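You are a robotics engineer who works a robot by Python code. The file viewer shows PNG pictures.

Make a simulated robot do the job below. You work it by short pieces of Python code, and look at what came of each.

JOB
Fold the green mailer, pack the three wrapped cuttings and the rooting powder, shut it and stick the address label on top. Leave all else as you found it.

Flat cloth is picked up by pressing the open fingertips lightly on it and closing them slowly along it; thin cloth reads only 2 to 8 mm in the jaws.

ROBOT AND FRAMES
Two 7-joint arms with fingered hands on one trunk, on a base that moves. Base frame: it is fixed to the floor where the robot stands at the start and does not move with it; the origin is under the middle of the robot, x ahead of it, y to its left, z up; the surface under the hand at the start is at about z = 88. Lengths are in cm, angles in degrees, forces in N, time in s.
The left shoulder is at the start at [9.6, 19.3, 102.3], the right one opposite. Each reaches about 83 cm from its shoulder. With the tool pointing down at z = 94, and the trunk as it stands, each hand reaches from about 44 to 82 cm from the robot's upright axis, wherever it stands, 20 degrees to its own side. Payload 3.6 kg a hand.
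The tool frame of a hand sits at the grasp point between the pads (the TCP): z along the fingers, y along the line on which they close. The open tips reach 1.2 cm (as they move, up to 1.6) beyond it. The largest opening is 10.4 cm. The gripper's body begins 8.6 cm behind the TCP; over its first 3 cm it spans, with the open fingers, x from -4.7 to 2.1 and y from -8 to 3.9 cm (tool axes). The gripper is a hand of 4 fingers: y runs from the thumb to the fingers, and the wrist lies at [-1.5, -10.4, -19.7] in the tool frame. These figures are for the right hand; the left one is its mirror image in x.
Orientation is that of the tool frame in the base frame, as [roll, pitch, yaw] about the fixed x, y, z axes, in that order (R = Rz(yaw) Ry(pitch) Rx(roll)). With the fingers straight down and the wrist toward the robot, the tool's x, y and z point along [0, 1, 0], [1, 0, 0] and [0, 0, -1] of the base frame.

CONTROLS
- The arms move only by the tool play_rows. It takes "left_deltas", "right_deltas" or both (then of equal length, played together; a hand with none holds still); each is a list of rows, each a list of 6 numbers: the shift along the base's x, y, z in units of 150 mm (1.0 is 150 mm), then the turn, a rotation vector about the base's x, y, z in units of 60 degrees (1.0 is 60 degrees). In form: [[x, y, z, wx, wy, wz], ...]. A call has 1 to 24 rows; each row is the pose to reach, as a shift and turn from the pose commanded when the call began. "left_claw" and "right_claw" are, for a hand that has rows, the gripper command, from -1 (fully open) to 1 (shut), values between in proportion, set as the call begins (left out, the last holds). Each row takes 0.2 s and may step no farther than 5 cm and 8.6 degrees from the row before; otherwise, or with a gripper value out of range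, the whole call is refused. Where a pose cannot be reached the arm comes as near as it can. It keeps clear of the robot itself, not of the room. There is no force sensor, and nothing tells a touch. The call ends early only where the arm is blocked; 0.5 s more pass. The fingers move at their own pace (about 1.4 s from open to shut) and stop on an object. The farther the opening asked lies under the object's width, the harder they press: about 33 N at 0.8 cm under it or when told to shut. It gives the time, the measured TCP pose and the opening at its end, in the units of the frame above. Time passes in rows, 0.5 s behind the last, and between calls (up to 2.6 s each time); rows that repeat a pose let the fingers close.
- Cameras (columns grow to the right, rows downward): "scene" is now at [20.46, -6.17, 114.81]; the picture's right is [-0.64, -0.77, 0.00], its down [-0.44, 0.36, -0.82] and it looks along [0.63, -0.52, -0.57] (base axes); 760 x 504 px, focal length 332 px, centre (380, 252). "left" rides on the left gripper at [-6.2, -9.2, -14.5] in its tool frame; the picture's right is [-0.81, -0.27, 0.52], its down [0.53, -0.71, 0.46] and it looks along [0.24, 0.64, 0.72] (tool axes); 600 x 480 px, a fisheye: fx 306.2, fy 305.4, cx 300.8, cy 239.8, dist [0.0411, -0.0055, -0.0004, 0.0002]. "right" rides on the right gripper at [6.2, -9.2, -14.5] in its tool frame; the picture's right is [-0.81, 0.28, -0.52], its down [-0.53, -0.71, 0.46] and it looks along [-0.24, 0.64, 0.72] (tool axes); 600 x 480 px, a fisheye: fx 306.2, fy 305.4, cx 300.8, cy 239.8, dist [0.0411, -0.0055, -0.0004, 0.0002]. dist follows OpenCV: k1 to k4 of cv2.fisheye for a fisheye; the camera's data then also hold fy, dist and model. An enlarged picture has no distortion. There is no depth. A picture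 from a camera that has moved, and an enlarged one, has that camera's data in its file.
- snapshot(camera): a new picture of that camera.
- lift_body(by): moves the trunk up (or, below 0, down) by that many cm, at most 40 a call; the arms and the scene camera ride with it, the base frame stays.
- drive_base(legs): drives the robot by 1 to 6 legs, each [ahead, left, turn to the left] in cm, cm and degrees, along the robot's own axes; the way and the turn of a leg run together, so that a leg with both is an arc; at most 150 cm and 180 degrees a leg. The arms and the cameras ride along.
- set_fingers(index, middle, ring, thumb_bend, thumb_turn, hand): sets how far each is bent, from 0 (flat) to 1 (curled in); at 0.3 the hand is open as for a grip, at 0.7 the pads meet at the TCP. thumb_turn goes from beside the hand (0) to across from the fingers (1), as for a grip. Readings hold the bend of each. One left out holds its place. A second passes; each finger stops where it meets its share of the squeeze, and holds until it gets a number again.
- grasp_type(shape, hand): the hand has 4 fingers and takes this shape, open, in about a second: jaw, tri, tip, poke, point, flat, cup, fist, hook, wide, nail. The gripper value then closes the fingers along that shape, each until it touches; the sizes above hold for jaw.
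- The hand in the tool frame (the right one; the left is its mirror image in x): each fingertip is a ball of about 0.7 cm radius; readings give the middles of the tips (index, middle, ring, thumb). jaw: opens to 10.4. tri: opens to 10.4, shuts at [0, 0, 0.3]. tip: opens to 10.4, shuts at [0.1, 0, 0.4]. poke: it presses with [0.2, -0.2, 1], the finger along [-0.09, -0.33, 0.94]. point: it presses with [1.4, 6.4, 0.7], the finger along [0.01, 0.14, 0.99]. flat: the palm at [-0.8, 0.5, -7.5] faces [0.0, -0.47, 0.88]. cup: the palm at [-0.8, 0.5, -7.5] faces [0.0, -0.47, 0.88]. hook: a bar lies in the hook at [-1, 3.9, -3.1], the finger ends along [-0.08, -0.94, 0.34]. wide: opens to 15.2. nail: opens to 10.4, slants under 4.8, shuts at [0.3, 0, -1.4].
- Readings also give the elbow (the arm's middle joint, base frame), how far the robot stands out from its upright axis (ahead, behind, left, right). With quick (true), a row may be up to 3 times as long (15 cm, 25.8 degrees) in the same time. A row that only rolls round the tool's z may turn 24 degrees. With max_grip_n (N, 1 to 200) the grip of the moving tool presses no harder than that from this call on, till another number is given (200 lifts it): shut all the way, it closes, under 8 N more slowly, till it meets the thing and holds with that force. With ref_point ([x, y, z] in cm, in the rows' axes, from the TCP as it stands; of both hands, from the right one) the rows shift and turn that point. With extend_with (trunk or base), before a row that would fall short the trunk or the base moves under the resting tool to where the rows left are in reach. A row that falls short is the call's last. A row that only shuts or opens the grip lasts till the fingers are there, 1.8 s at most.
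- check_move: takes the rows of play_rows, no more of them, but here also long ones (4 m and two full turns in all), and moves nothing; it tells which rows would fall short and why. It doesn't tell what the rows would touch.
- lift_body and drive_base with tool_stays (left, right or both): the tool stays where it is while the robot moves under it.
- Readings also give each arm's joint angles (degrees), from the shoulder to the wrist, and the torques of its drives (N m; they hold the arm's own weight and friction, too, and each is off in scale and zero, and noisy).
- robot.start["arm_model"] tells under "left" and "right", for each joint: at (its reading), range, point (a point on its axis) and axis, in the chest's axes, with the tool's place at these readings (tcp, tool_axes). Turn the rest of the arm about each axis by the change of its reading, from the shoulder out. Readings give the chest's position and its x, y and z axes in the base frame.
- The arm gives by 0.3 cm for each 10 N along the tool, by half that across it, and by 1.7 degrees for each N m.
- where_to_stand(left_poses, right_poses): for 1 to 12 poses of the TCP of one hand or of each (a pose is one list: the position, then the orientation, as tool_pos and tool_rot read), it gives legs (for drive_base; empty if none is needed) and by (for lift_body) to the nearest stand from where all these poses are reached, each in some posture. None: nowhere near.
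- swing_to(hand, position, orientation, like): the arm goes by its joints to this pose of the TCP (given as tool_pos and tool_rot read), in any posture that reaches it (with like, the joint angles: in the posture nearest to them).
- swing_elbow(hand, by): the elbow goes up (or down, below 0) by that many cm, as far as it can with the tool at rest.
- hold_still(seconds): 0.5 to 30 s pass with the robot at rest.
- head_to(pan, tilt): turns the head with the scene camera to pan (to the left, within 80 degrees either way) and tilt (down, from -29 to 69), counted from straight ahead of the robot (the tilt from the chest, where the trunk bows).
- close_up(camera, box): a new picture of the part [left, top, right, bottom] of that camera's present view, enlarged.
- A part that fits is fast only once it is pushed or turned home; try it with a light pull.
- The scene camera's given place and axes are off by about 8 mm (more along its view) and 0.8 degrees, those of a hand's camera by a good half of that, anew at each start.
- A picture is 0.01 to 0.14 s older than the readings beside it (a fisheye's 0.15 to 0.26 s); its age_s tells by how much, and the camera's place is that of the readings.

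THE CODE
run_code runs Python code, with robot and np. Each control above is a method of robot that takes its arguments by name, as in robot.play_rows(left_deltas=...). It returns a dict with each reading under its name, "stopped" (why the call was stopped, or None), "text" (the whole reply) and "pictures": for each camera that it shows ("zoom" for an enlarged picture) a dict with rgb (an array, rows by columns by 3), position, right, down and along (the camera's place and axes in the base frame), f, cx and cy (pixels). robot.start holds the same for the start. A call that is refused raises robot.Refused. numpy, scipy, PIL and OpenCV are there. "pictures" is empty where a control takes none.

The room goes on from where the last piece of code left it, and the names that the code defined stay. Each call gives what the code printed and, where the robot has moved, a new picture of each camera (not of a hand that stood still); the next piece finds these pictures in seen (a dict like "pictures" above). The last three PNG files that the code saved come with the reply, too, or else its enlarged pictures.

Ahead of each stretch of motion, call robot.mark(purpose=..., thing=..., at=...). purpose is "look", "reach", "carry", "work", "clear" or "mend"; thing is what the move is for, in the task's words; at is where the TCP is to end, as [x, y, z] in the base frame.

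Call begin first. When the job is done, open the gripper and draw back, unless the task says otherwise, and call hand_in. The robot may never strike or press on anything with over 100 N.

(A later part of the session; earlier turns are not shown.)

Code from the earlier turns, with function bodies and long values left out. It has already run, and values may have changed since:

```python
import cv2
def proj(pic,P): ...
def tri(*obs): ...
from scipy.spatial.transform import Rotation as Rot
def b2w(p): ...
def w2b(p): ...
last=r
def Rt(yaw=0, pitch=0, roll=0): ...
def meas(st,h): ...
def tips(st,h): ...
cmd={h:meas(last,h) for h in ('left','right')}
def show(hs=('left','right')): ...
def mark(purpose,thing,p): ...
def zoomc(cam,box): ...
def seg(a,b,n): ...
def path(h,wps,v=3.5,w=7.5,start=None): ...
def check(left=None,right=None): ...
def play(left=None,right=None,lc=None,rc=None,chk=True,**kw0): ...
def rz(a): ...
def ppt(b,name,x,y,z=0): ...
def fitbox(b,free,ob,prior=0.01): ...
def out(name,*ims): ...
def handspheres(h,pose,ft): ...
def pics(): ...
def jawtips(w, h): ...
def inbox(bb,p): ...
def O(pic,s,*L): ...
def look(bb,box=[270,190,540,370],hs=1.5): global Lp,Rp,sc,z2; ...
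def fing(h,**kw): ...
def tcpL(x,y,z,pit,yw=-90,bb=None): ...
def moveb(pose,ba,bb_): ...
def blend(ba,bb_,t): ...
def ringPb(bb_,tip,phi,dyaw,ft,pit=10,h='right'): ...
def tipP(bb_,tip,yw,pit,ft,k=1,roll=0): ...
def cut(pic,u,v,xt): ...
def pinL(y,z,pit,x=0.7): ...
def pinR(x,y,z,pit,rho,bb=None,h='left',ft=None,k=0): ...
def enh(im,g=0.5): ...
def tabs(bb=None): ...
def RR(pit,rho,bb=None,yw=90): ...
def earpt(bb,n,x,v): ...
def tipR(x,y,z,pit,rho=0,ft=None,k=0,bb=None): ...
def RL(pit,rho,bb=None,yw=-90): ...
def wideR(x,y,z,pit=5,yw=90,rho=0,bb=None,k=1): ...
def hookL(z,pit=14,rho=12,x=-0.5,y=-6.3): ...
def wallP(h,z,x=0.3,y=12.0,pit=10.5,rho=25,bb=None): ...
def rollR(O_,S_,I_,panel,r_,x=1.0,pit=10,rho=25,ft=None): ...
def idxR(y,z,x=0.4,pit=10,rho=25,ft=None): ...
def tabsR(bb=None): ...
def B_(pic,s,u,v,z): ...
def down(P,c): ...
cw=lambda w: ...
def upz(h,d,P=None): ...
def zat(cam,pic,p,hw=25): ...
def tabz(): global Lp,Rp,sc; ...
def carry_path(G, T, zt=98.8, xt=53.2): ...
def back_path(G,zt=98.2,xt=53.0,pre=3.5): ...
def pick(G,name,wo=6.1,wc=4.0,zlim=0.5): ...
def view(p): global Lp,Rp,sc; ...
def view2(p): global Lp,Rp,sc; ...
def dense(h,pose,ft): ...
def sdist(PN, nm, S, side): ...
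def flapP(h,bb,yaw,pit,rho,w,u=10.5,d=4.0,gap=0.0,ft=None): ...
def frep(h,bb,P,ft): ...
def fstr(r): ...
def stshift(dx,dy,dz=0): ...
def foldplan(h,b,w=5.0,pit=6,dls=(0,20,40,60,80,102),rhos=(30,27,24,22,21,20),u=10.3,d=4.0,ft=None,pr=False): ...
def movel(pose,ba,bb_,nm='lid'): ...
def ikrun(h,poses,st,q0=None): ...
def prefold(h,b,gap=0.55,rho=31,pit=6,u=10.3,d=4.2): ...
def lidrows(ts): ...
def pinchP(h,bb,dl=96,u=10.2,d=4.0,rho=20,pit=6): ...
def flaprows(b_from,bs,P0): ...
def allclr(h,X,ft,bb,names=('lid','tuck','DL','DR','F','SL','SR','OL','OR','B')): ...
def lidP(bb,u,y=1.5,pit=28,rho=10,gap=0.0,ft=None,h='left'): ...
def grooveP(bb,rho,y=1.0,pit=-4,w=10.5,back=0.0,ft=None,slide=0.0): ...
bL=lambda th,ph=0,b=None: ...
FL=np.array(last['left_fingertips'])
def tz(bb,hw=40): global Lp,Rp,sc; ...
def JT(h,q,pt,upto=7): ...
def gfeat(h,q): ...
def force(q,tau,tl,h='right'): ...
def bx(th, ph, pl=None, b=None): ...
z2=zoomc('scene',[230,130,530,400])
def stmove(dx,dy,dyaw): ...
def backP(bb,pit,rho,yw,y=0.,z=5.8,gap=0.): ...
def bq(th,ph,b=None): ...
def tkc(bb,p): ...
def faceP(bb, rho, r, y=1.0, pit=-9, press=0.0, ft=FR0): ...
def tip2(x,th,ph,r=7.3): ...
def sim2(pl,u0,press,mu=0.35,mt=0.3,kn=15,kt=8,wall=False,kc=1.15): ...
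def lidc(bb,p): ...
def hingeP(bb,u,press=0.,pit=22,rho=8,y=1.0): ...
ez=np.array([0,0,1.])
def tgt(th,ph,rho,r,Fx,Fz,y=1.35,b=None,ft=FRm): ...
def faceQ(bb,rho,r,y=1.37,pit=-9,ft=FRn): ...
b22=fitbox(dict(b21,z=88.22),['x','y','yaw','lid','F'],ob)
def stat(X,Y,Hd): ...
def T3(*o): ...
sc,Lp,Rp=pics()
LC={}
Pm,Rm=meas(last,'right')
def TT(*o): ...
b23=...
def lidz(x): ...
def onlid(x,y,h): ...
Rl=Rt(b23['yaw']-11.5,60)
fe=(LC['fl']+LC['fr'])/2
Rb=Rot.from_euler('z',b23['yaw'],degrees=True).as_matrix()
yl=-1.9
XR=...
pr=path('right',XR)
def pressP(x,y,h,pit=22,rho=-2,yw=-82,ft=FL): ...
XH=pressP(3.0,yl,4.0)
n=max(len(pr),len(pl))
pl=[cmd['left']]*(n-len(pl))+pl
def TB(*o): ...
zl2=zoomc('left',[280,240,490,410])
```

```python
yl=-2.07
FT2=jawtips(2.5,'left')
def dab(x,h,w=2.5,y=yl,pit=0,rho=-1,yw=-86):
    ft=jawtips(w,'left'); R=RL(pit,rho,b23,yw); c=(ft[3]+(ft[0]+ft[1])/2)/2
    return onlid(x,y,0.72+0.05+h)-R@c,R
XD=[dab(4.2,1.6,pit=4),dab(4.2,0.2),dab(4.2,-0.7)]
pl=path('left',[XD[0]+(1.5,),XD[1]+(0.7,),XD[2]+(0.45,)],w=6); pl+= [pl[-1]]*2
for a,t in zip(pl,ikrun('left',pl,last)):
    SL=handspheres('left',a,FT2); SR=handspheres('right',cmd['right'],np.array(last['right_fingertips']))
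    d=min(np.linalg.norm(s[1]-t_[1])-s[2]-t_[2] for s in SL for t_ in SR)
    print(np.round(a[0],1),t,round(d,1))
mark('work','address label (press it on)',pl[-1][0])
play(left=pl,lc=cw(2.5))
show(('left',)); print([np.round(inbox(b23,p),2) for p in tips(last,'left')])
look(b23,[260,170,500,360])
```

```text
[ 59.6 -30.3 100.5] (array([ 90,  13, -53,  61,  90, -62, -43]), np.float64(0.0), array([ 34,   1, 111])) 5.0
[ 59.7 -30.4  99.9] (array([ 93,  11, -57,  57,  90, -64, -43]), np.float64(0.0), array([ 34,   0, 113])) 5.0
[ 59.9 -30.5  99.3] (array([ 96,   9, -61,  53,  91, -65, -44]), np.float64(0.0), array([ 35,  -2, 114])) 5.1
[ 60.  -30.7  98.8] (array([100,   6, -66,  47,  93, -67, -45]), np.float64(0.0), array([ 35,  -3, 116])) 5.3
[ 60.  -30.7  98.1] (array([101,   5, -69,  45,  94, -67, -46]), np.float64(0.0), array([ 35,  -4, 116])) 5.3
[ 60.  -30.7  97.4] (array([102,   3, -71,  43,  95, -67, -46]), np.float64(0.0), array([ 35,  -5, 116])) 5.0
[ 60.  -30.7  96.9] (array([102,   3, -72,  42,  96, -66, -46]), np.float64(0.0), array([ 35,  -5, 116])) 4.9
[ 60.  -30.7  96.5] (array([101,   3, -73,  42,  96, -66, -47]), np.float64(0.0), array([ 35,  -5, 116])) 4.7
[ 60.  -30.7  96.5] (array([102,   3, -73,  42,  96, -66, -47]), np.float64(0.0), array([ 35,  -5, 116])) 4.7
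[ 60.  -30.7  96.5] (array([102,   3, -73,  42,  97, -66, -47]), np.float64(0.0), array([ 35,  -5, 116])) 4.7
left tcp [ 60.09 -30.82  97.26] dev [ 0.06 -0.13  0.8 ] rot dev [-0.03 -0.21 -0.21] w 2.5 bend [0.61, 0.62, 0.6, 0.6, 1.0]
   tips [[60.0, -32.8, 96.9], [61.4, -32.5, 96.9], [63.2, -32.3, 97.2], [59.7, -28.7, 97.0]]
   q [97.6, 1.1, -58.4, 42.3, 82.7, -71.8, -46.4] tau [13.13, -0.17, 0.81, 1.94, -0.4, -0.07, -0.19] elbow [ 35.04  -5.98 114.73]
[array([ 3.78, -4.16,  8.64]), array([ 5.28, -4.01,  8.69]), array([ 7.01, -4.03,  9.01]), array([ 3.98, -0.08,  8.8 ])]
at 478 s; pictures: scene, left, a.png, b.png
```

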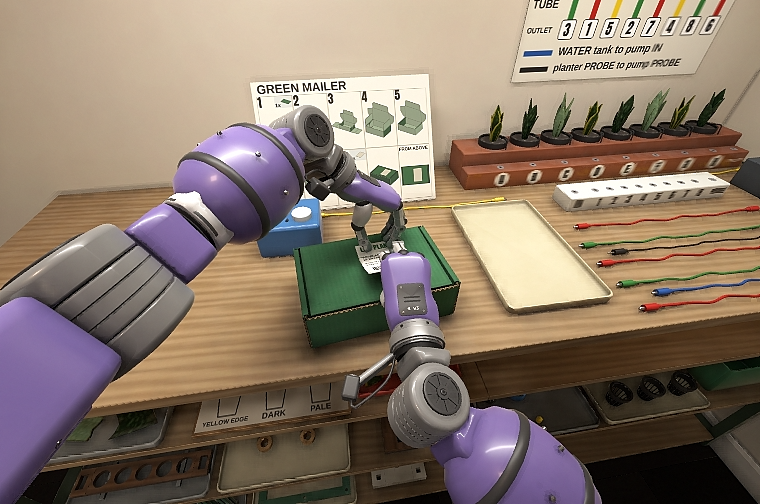

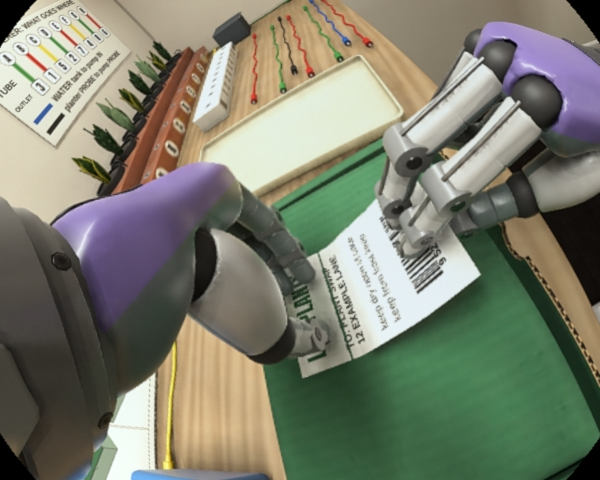

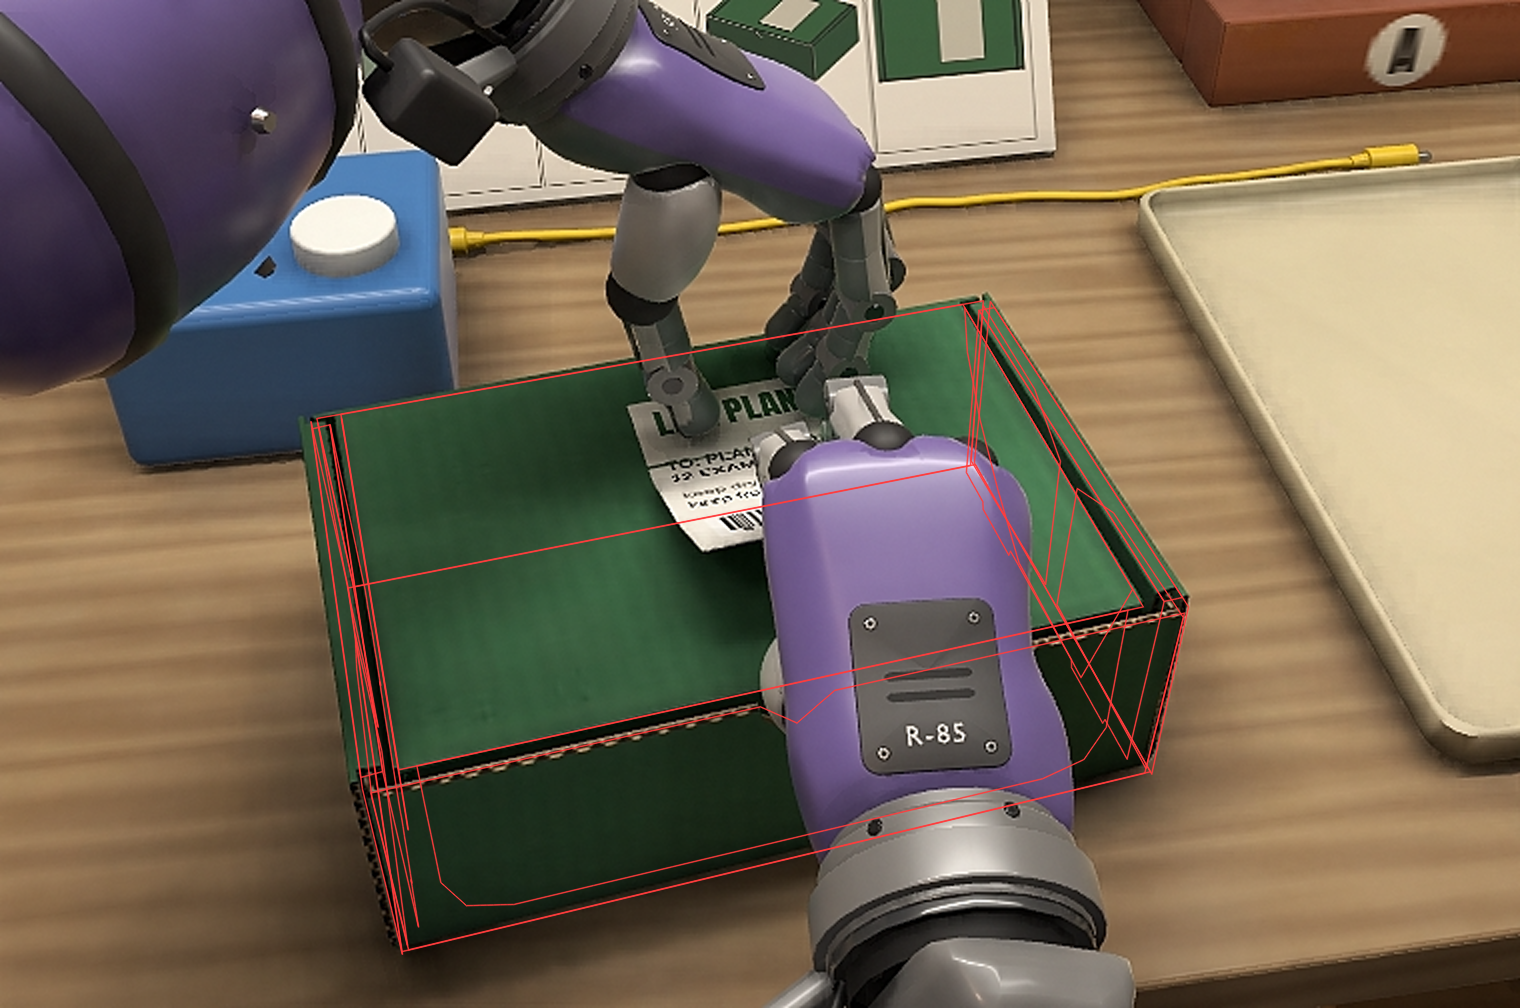

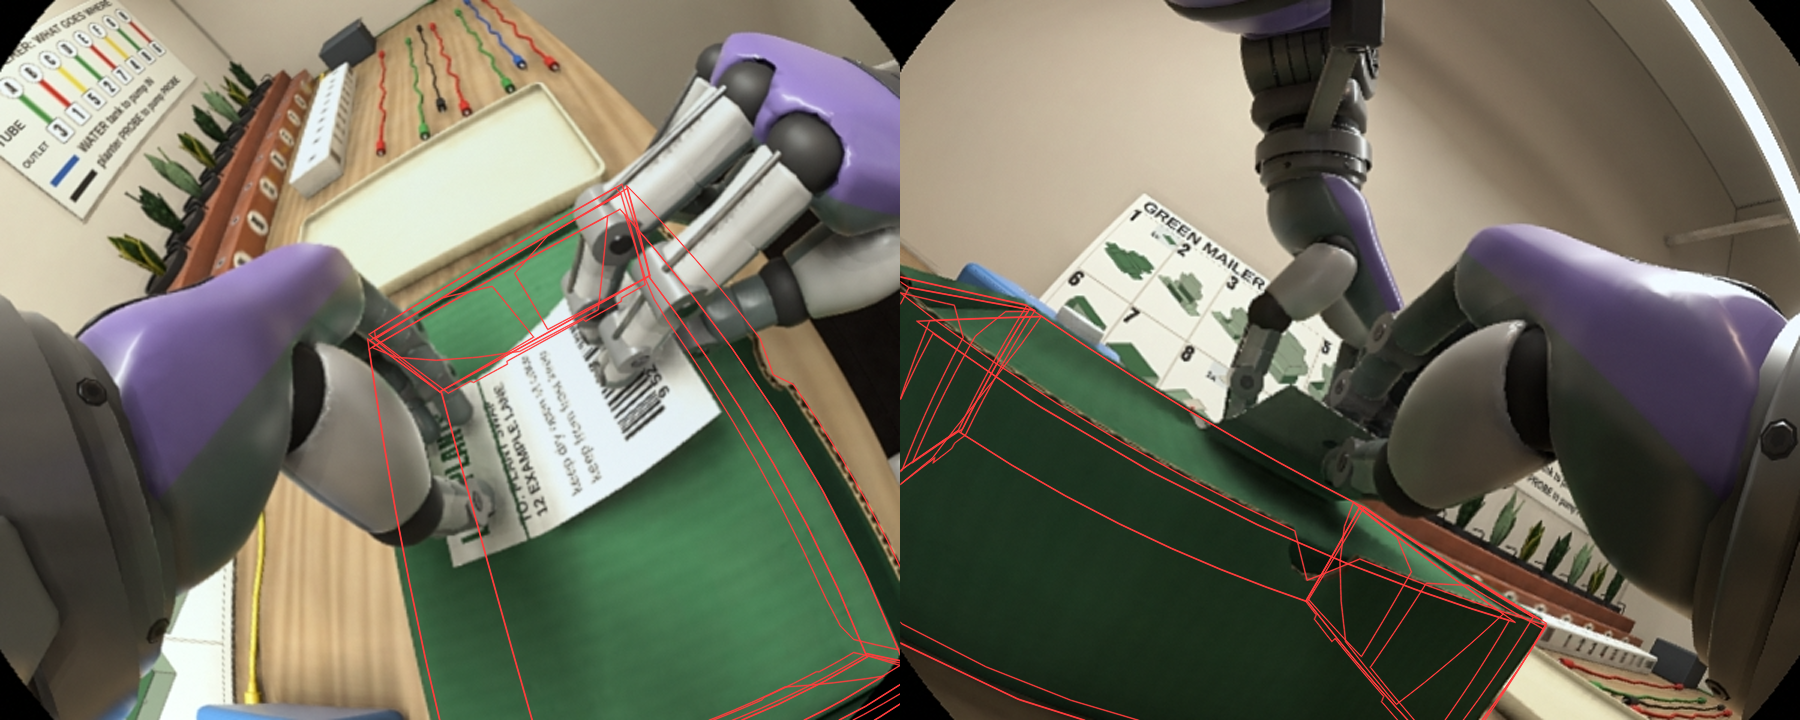

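```python
P0,R0_=cmd['right']; exb=Rot.from_euler('z',b23['yaw'],degrees=True).apply([1,0,0])
XO=[(P0-1.2*exb+0.15*ez,R0_,0.6),(P0-4.0*exb+0.7*ez,R0_,1.0)]
pr=[cmd['right']]*3+path('right',XO)
mark('clear','address label',pr[-1][0])
play(right=pr,rc=0.70)
show(('right',)); print(last['right_fingertips'])
sc,Lp,Rp=pics()
zl2=zoomc('left',[270,190,500,400]); out('a.png',cv2.resize(zl2['rgb'],None,fx=1.6,fy=1.6,interpolation=cv2.INTER_CUBIC))
```

```text
right tcp [ 48.41 -32.03  99.29] dev [-0.03 -0.09  0.2 ] rot dev [ 0.08 -0.31  0.08] w 1.62 bend [0.64, 0.65, 0.95, 0.64, 1.0]
   tips [[49.6, -31.2, 100.3], [49.4, -33.0, 100.3], [43.1, -34.1, 101.3], [47.9, -32.0, 97.8]]
   q [25.0, 22.1, -40.3, 125.5, -63.9, -53.0, 69.1] tau [7.15, -0.22, 2.97, 6.03, -0.7, 0.35, 0.04] elbow [  7.14 -51.62  92.14]
[[0.88, 1.43, 0.46], [-0.86, 1.4, 0.39], [-2.44, -0.81, -5.45], [0.03, -1.58, 0.28]]
at 481 s; pictures: scene, right, a.png
```

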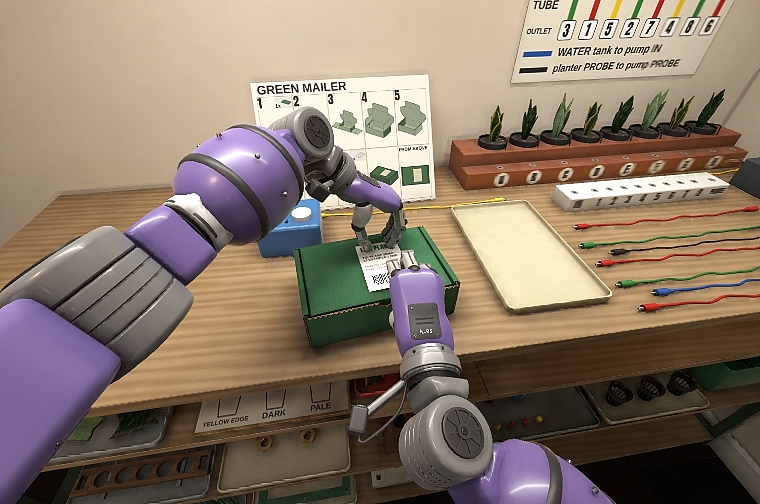

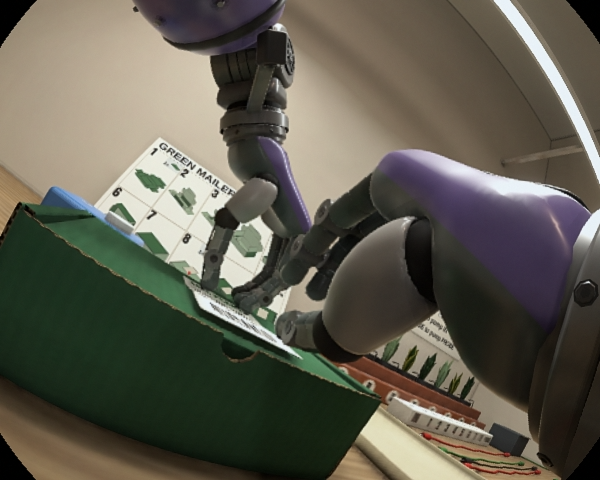

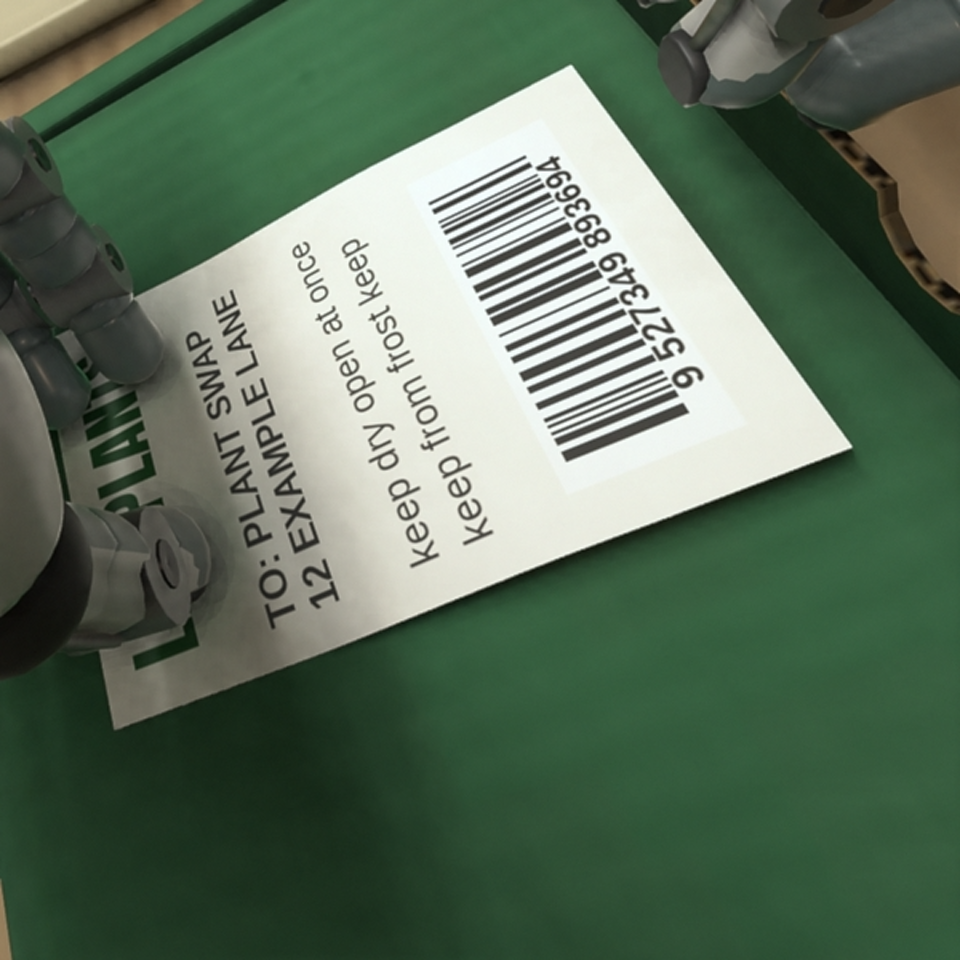

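```python
XRr=(np.array([45.5,-50,105.5]),Rt(-5,52))
P0,R0_=cmd['right']
pr=path('right',[(P0+np.array([-1.5,-2,1.8]),R0_,2.0),XRr+(3.2,)])
def dabs(x0,xs,w=2.5,y=yl,depth=0.6):
    W=[dab(x0,0.5,w,y)+(0.7,)]
    for i,x in enumerate(xs):
        xp=x0 if i==0 else xs[i-1]
        W+=[dab((x+xp)/2,1.0,w,y)+(2.0,),dab(x,0.5,w,y)+(2.0,),dab(x,-depth,w,y)+(0.55,),'hold']
        if i<len(xs)-1: W+=[dab(x,0.5,w,y)+(0.7,)]
    out_=[];cur=cmd['left']
    for w_ in W:
        if isinstance(w_,str): out_+=[out_[-1]]*3
        else: out_+=path('left',[w_],start=cur); cur=out_[-1]
    return out_
pl=dabs(4.2,[0.2,-3.7])
prp=pr+[pr[-1]]*(len(pl)-len(pr))
dm=[]
for a,b in zip(pl,prp):
    SL=handspheres('left',a,FT2); SR=handspheres('right',b,np.array(last['right_fingertips']))
    dm.append(round(min(np.linalg.norm(s[1]-t_[1])-s[2]-t_[2] for s in SL for t_ in SR),1))
print(len(pl),dm, ikrun('right',pr,last)[-1])
mark('work','address label (press it on)',pl[-1][0])
play(left=pl,right=pr)
show(); print([np.round(inbox(b23,p),2) for p in tips(last,'left')])
look(b23,[260,170,500,360])
```

```text
21 [np.float64(8.9), np.float64(9.7), np.float64(9.4), np.float64(9.4), np.float64(9.9), np.float64(11.1), np.float64(13.4), np.float64(16.0), np.float64(16.0), np.float64(16.0), np.float64(16.0), np.float64(15.8), np.float64(15.7), np.float64(14.4), np.float64(14.0), np.float64(13.6), np.float64(13.7), np.float64(13.9), np.float64(13.9), np.float64(13.9), np.float64(13.9)] (array([  8,  56,  -4, 144, -24, -51,  71]), np.float64(0.0), array([  2, -68, 104]))
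left tcp [ 52.21 -31.71  96.92] dev [ 0.02 -0.06  0.61] rot dev [-0.03 -0.21 -0.11] w 2.49 bend [0.61, 0.61, 0.6, 0.6, 1.0]
   tips [[52.1, -33.7, 96.5], [53.6, -33.4, 96.6], [55.3, -33.2, 96.9], [51.8, -29.7, 96.6]]
   q [89.9, 12.5, -62.3, 75.8, 77.5, -70.7, -24.9] tau [12.5, 0.31, 2.51, 1.58, -0.24, -0.3, -0.24] elbow [ 33.4    0.28 110.96]
right tcp [ 45.68 -50.23 105.66] dev [ 0.18 -0.23  0.16] rot dev [-0.11 -0.09 -0.4 ] w 1.61 bend [0.64, 0.65, 0.95, 0.64, 1.0]
   tips [[47.0, -49.5, 106.5], [46.8, -51.2, 106.5], [40.7, -52.2, 108.4], [44.9, -50.1, 104.2]]
   q [7.7, 60.4, -5.6, 143.4, -26.1, -53.0, 76.6] tau [4.56, 7.51, 5.98, 4.05, -0.75, 0.26, 0.06] elbow [  2.35 -69.01 106.31]
[array([-4.15, -4.09,  8.3 ]), array([-2.61, -3.94,  8.36]), array([-0.91, -3.95,  8.67]), array([-3.94, -0.11,  8.34])]
at 486 s; pictures: scene, right, left, a.png, b.png
```

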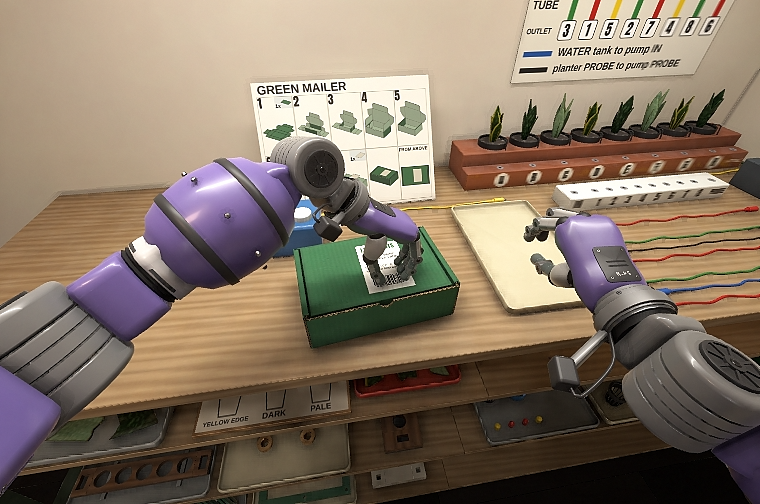

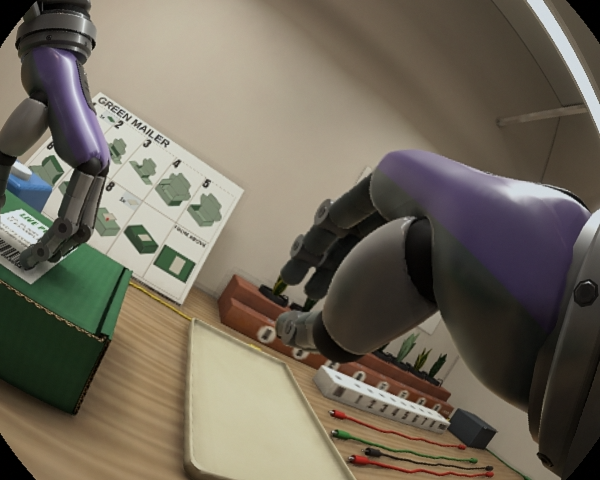

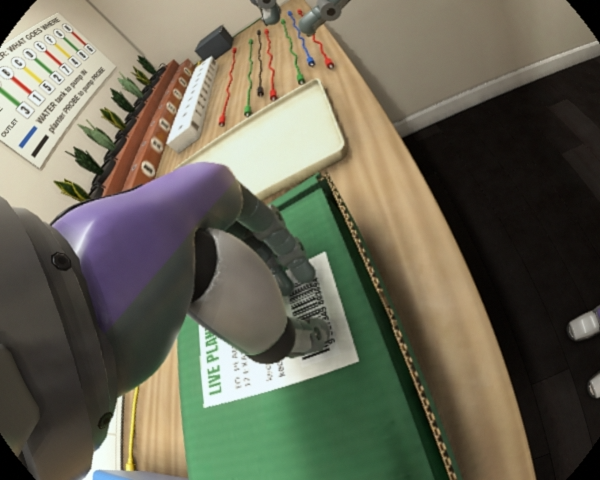

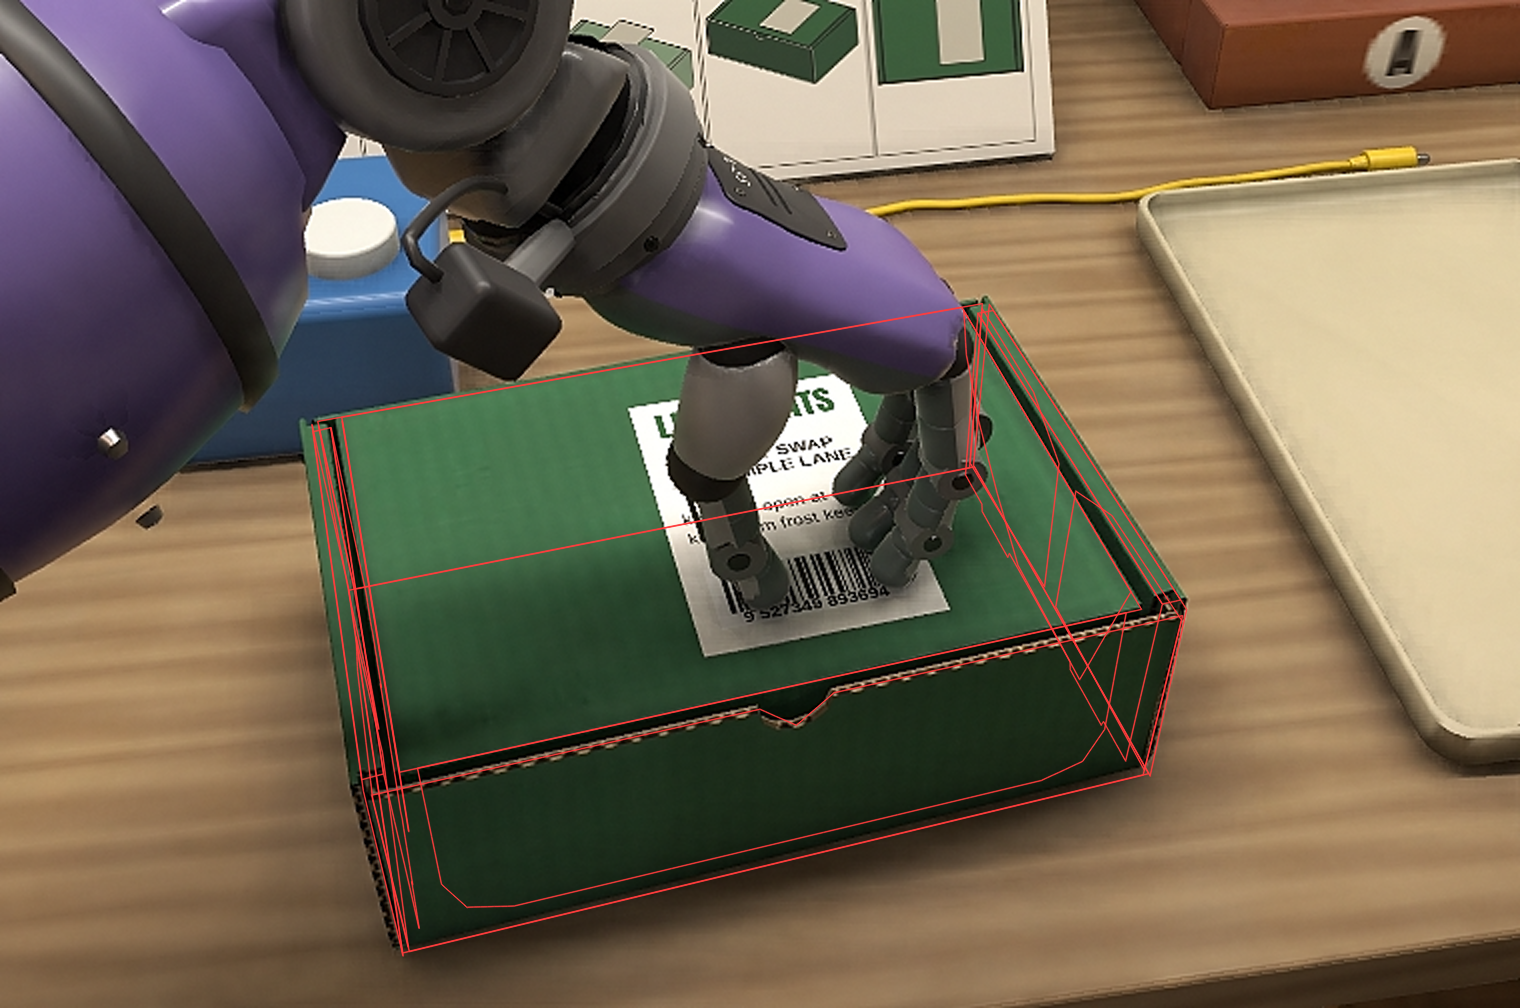

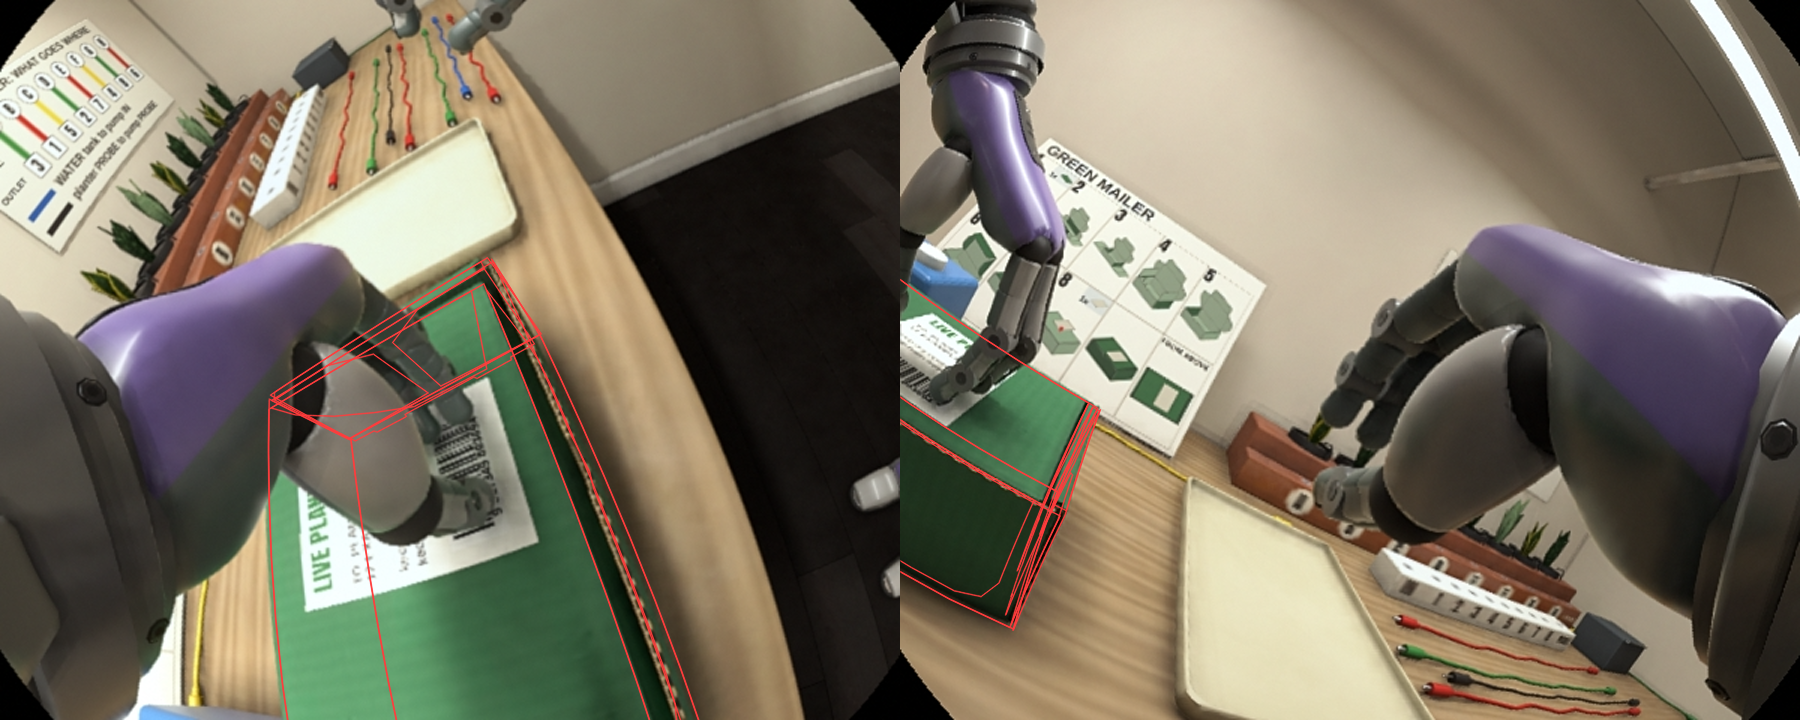

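```python
XU=dab(-3.7,3.2,y=yl+1.0,pit=3)
mark('clear','address label',XU[0])
play(left=path('left',[dab(-3.7,0.6)+(0.7,),XU+(1.5,)]))
sc,Lp,Rp=pics()
zl2=zoomc('left',[170,240,400,450]); zr=zoomc('right',[0,170,150,330]); zs=zoomc('scene',[285,215,475,355])
out('a.png',zl2['rgb'],zr['rgb']); out('b.png',cv2.resize(zs['rgb'],None,fx=2,fy=2,interpolation=cv2.INTER_CUBIC))
```

```text
at 487 s; pictures: scene, left, a.png, b.png
```

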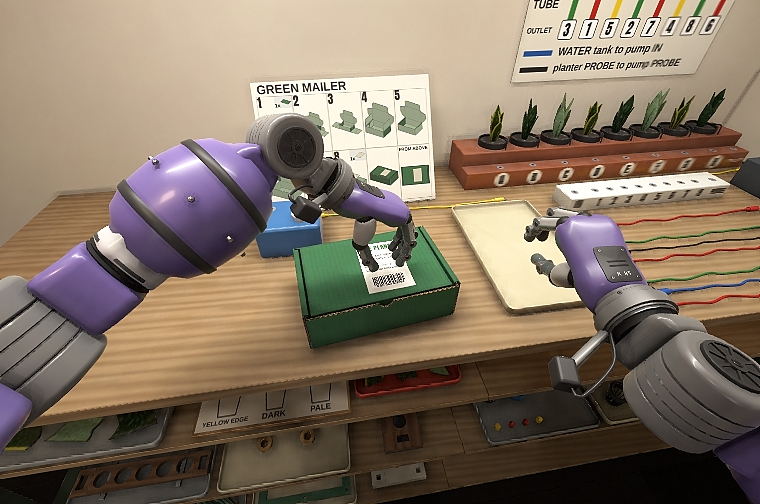

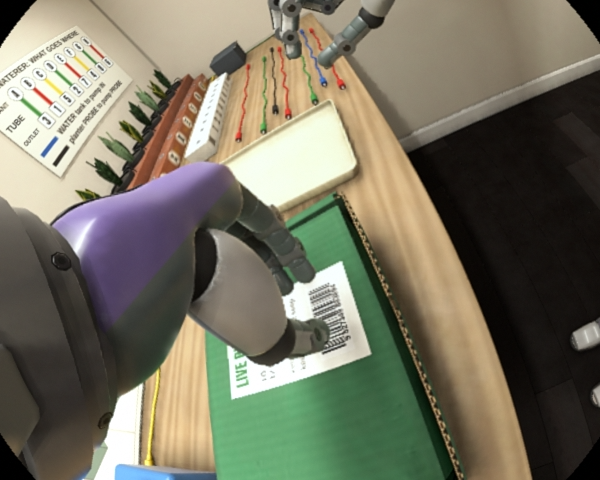

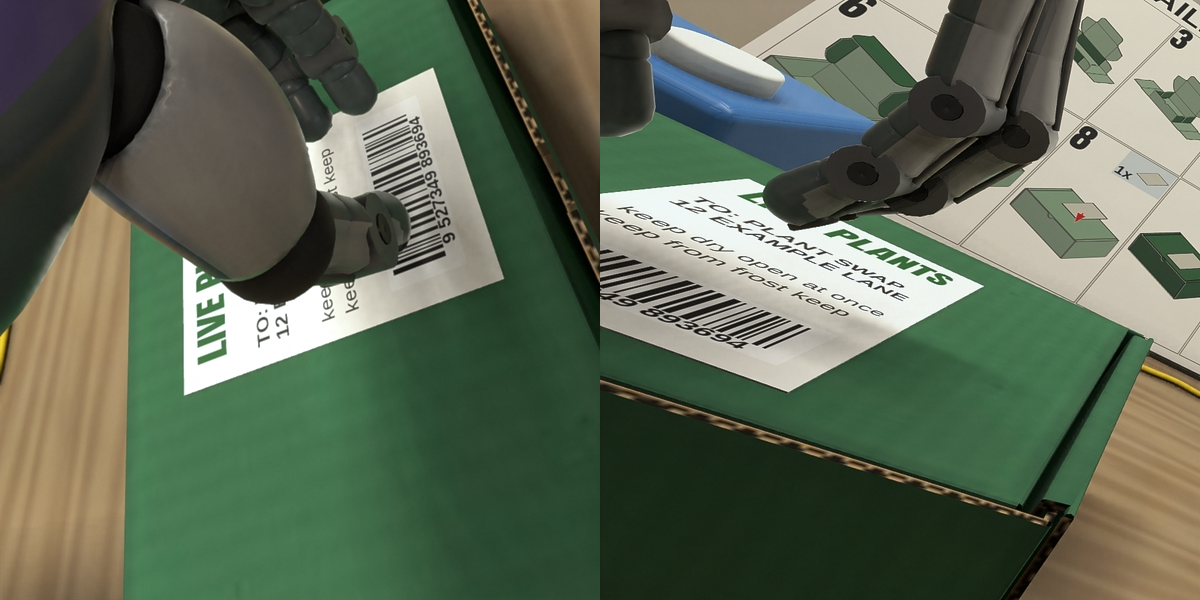

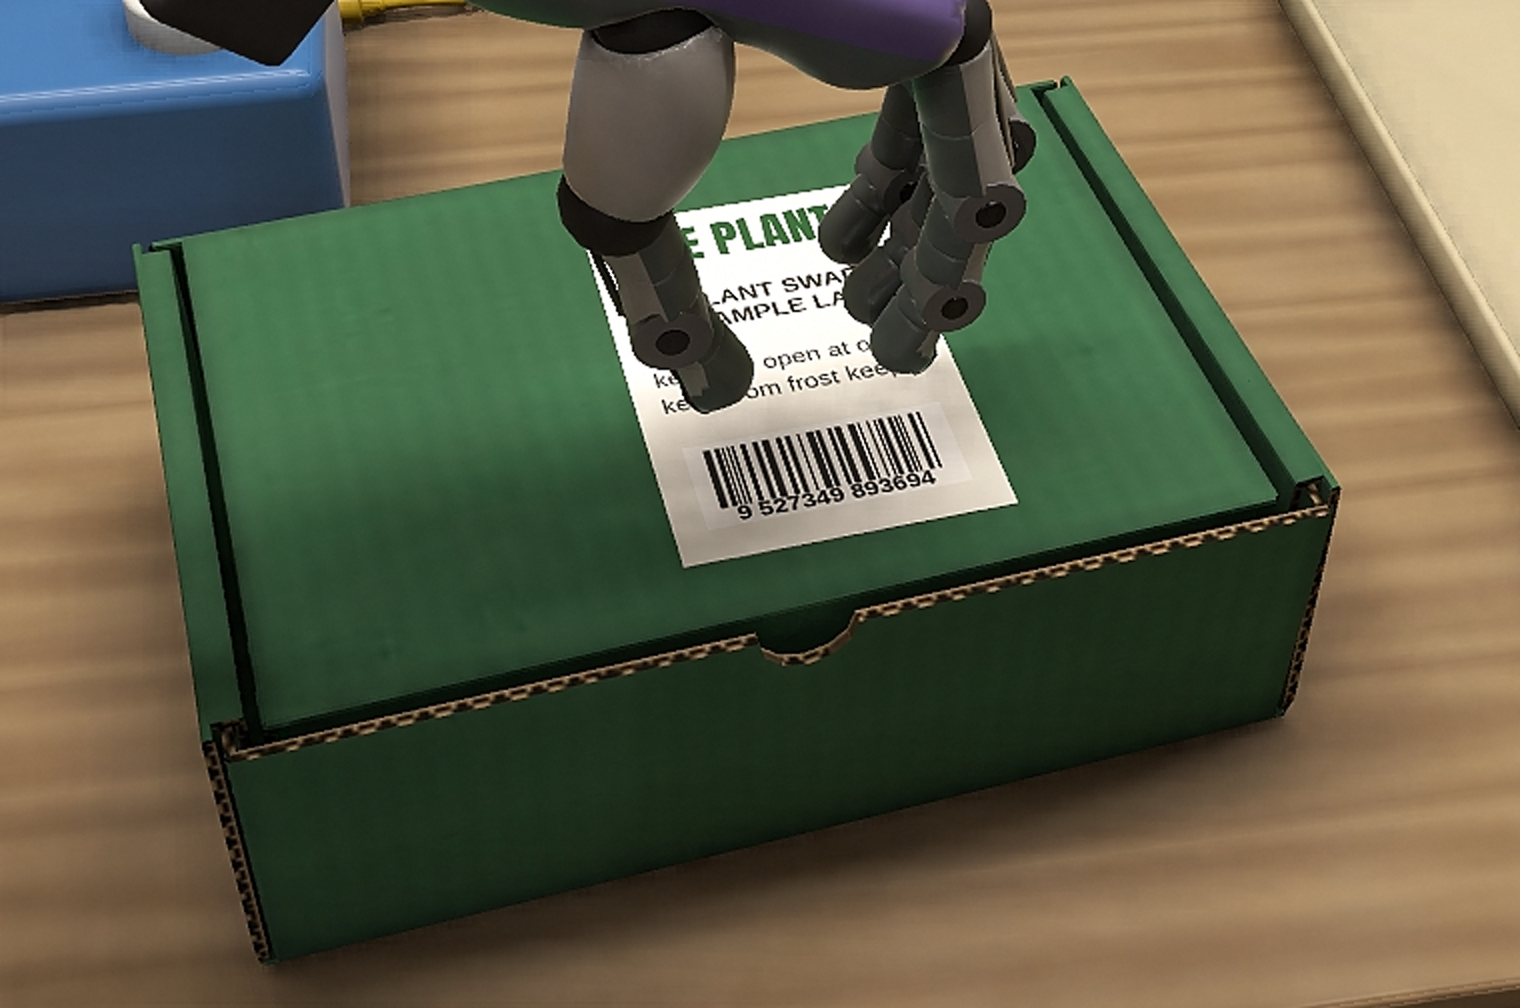

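```python
XLf=(np.array([47,-2,112.]),RL(12,4,b23,-72))
P0,R0_=cmd['left']
pl=path('left',[(P0+np.array([-0.8,3.5,4.5]),R0_,3.0),XLf+(4.0,)])
XRf=(np.array([48,-60,111.]),Rt(-10,45))
pr=seg(cmd['right'],XRf,len(pl))
print(ikrun('left',pl,last)[-1],ikrun('right',pr,last)[-1])
mark('clear','green mailer',XLf[0])
play(left=pl,right=pr,lc=cw(10.4),rc=-1)
show()
sc,Lp,Rp=pics()
zs=zoomc('scene',[285,215,475,355])
out('b.png',cv2.resize(zs['rgb'],None,fx=2,fy=2,interpolation=cv2.INTER_CUBIC))
```

```text
(array([ 90,  69, -47, 108, 110, -66, -32]), np.float64(0.0), array([ 18,  25, 118])) (array([ -3,  70,  26, 136,   8, -49,  67]), np.float64(0.0), array([  2, -72, 112]))
left tcp [ 47.22  -1.99 111.88] dev [ 0.22  0.01 -0.12] rot dev [ 0.16 -0.25 -0.25] w 10.51 bend [0.31, 0.3, 0.3, 0.34, 0.97]
   tips [[49.0, -7.4, 112.8], [50.5, -6.9, 113.0], [52.1, -6.1, 113.4], [45.0, 3.2, 110.4]]
   q [79.5, 64.2, -33.1, 107.3, 104.6, -72.4, -30.0] tau [12.52, 4.51, 6.26, 1.32, 0.29, 0.52, -0.1] elbow [ 18.94  23.75 115.42]
right tcp [ 48.   -59.97 111.06] dev [-0.    0.03  0.06] rot dev [ 0.18 -0.13 -0.2 ] w 9.78 bend [0.3, 0.3, 0.95, 0.34, 0.97]
   tips [[52.4, -59.9, 115.0], [52.2, -61.6, 114.9], [43.2, -61.6, 114.3], [43.9, -59.4, 106.8]]
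   q [-6.6, 72.6, 28.9, 136.1, 6.8, -48.9, 70.7] tau [6.11, 8.93, 7.12, 1.97, -0.73, 0.26, 0.07] elbow [  1.89 -72.13 114.02]
at 490 s; pictures: scene, right, left, b.png
```

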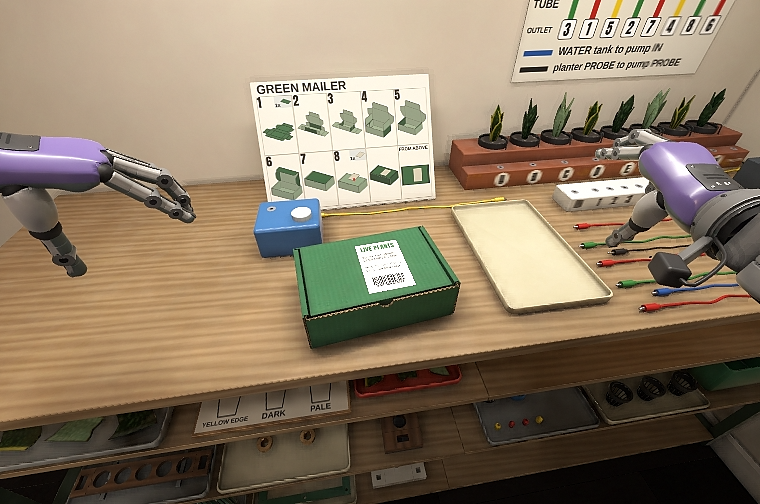

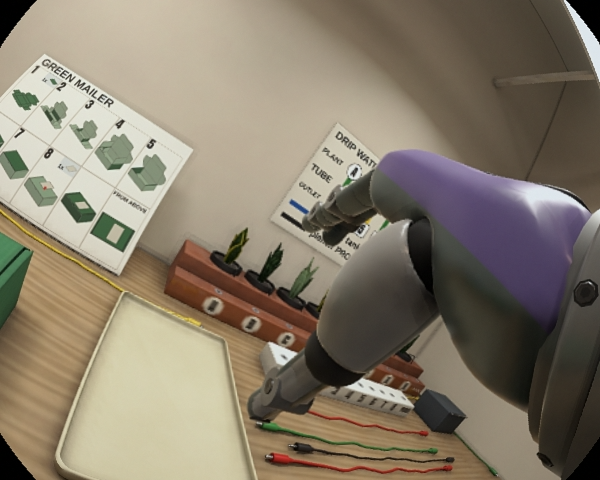

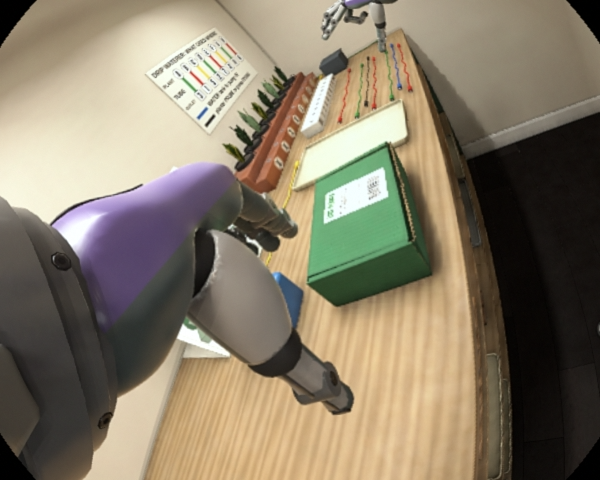

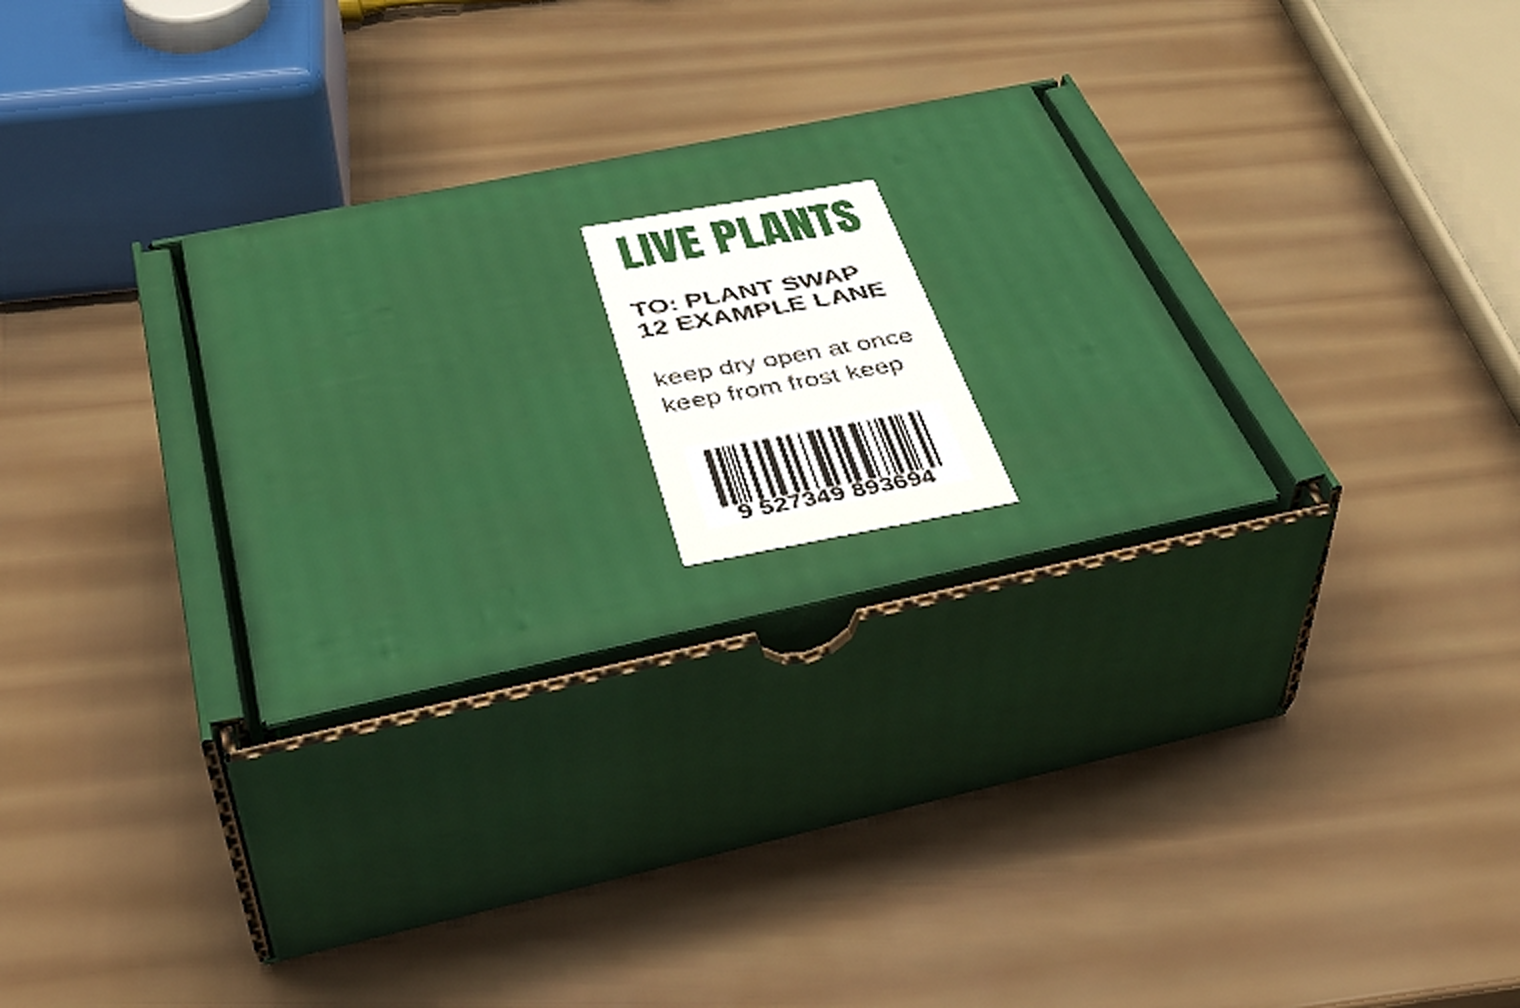

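```python
s0=robot.start['pictures']['scene']
pts={'pump':(259,251,88),'tray_nl':(509,312,89),'tray_fl':(453,206,89),'plug':(503,199,88.5),'strip':(566,211,88)}
im=s0['rgb'].copy()
for k,(u,v,z) in pts.items():
    p=B_(sc,1,u,v,z); q=proj(s0,b2w(np.array([p])))[0]; print(k,p,np.round(q))
    if np.all(np.isfinite(q)) and abs(q).max()<3000: cv2.circle(im,(int(q[0]),int(q[1])),4,(255,0,0),1)
out('a.png',cv2.resize(im,None,fx=2,fy=2,interpolation=cv2.INTER_CUBIC))
```

```text
pump [72.8 -6.7 88. ] [547. 212.]
tray_nl [ 48.  -51.6  89. ] [1151.  378.]
tray_fl [ 81.7 -52.7  89. ] [825. 207.]
plug [ 83.6 -66.9  88.5] [913. 212.]
strip [ 76.5 -80.3  88. ] [1076.  245.]
at 490 s; pictures: a.png
```

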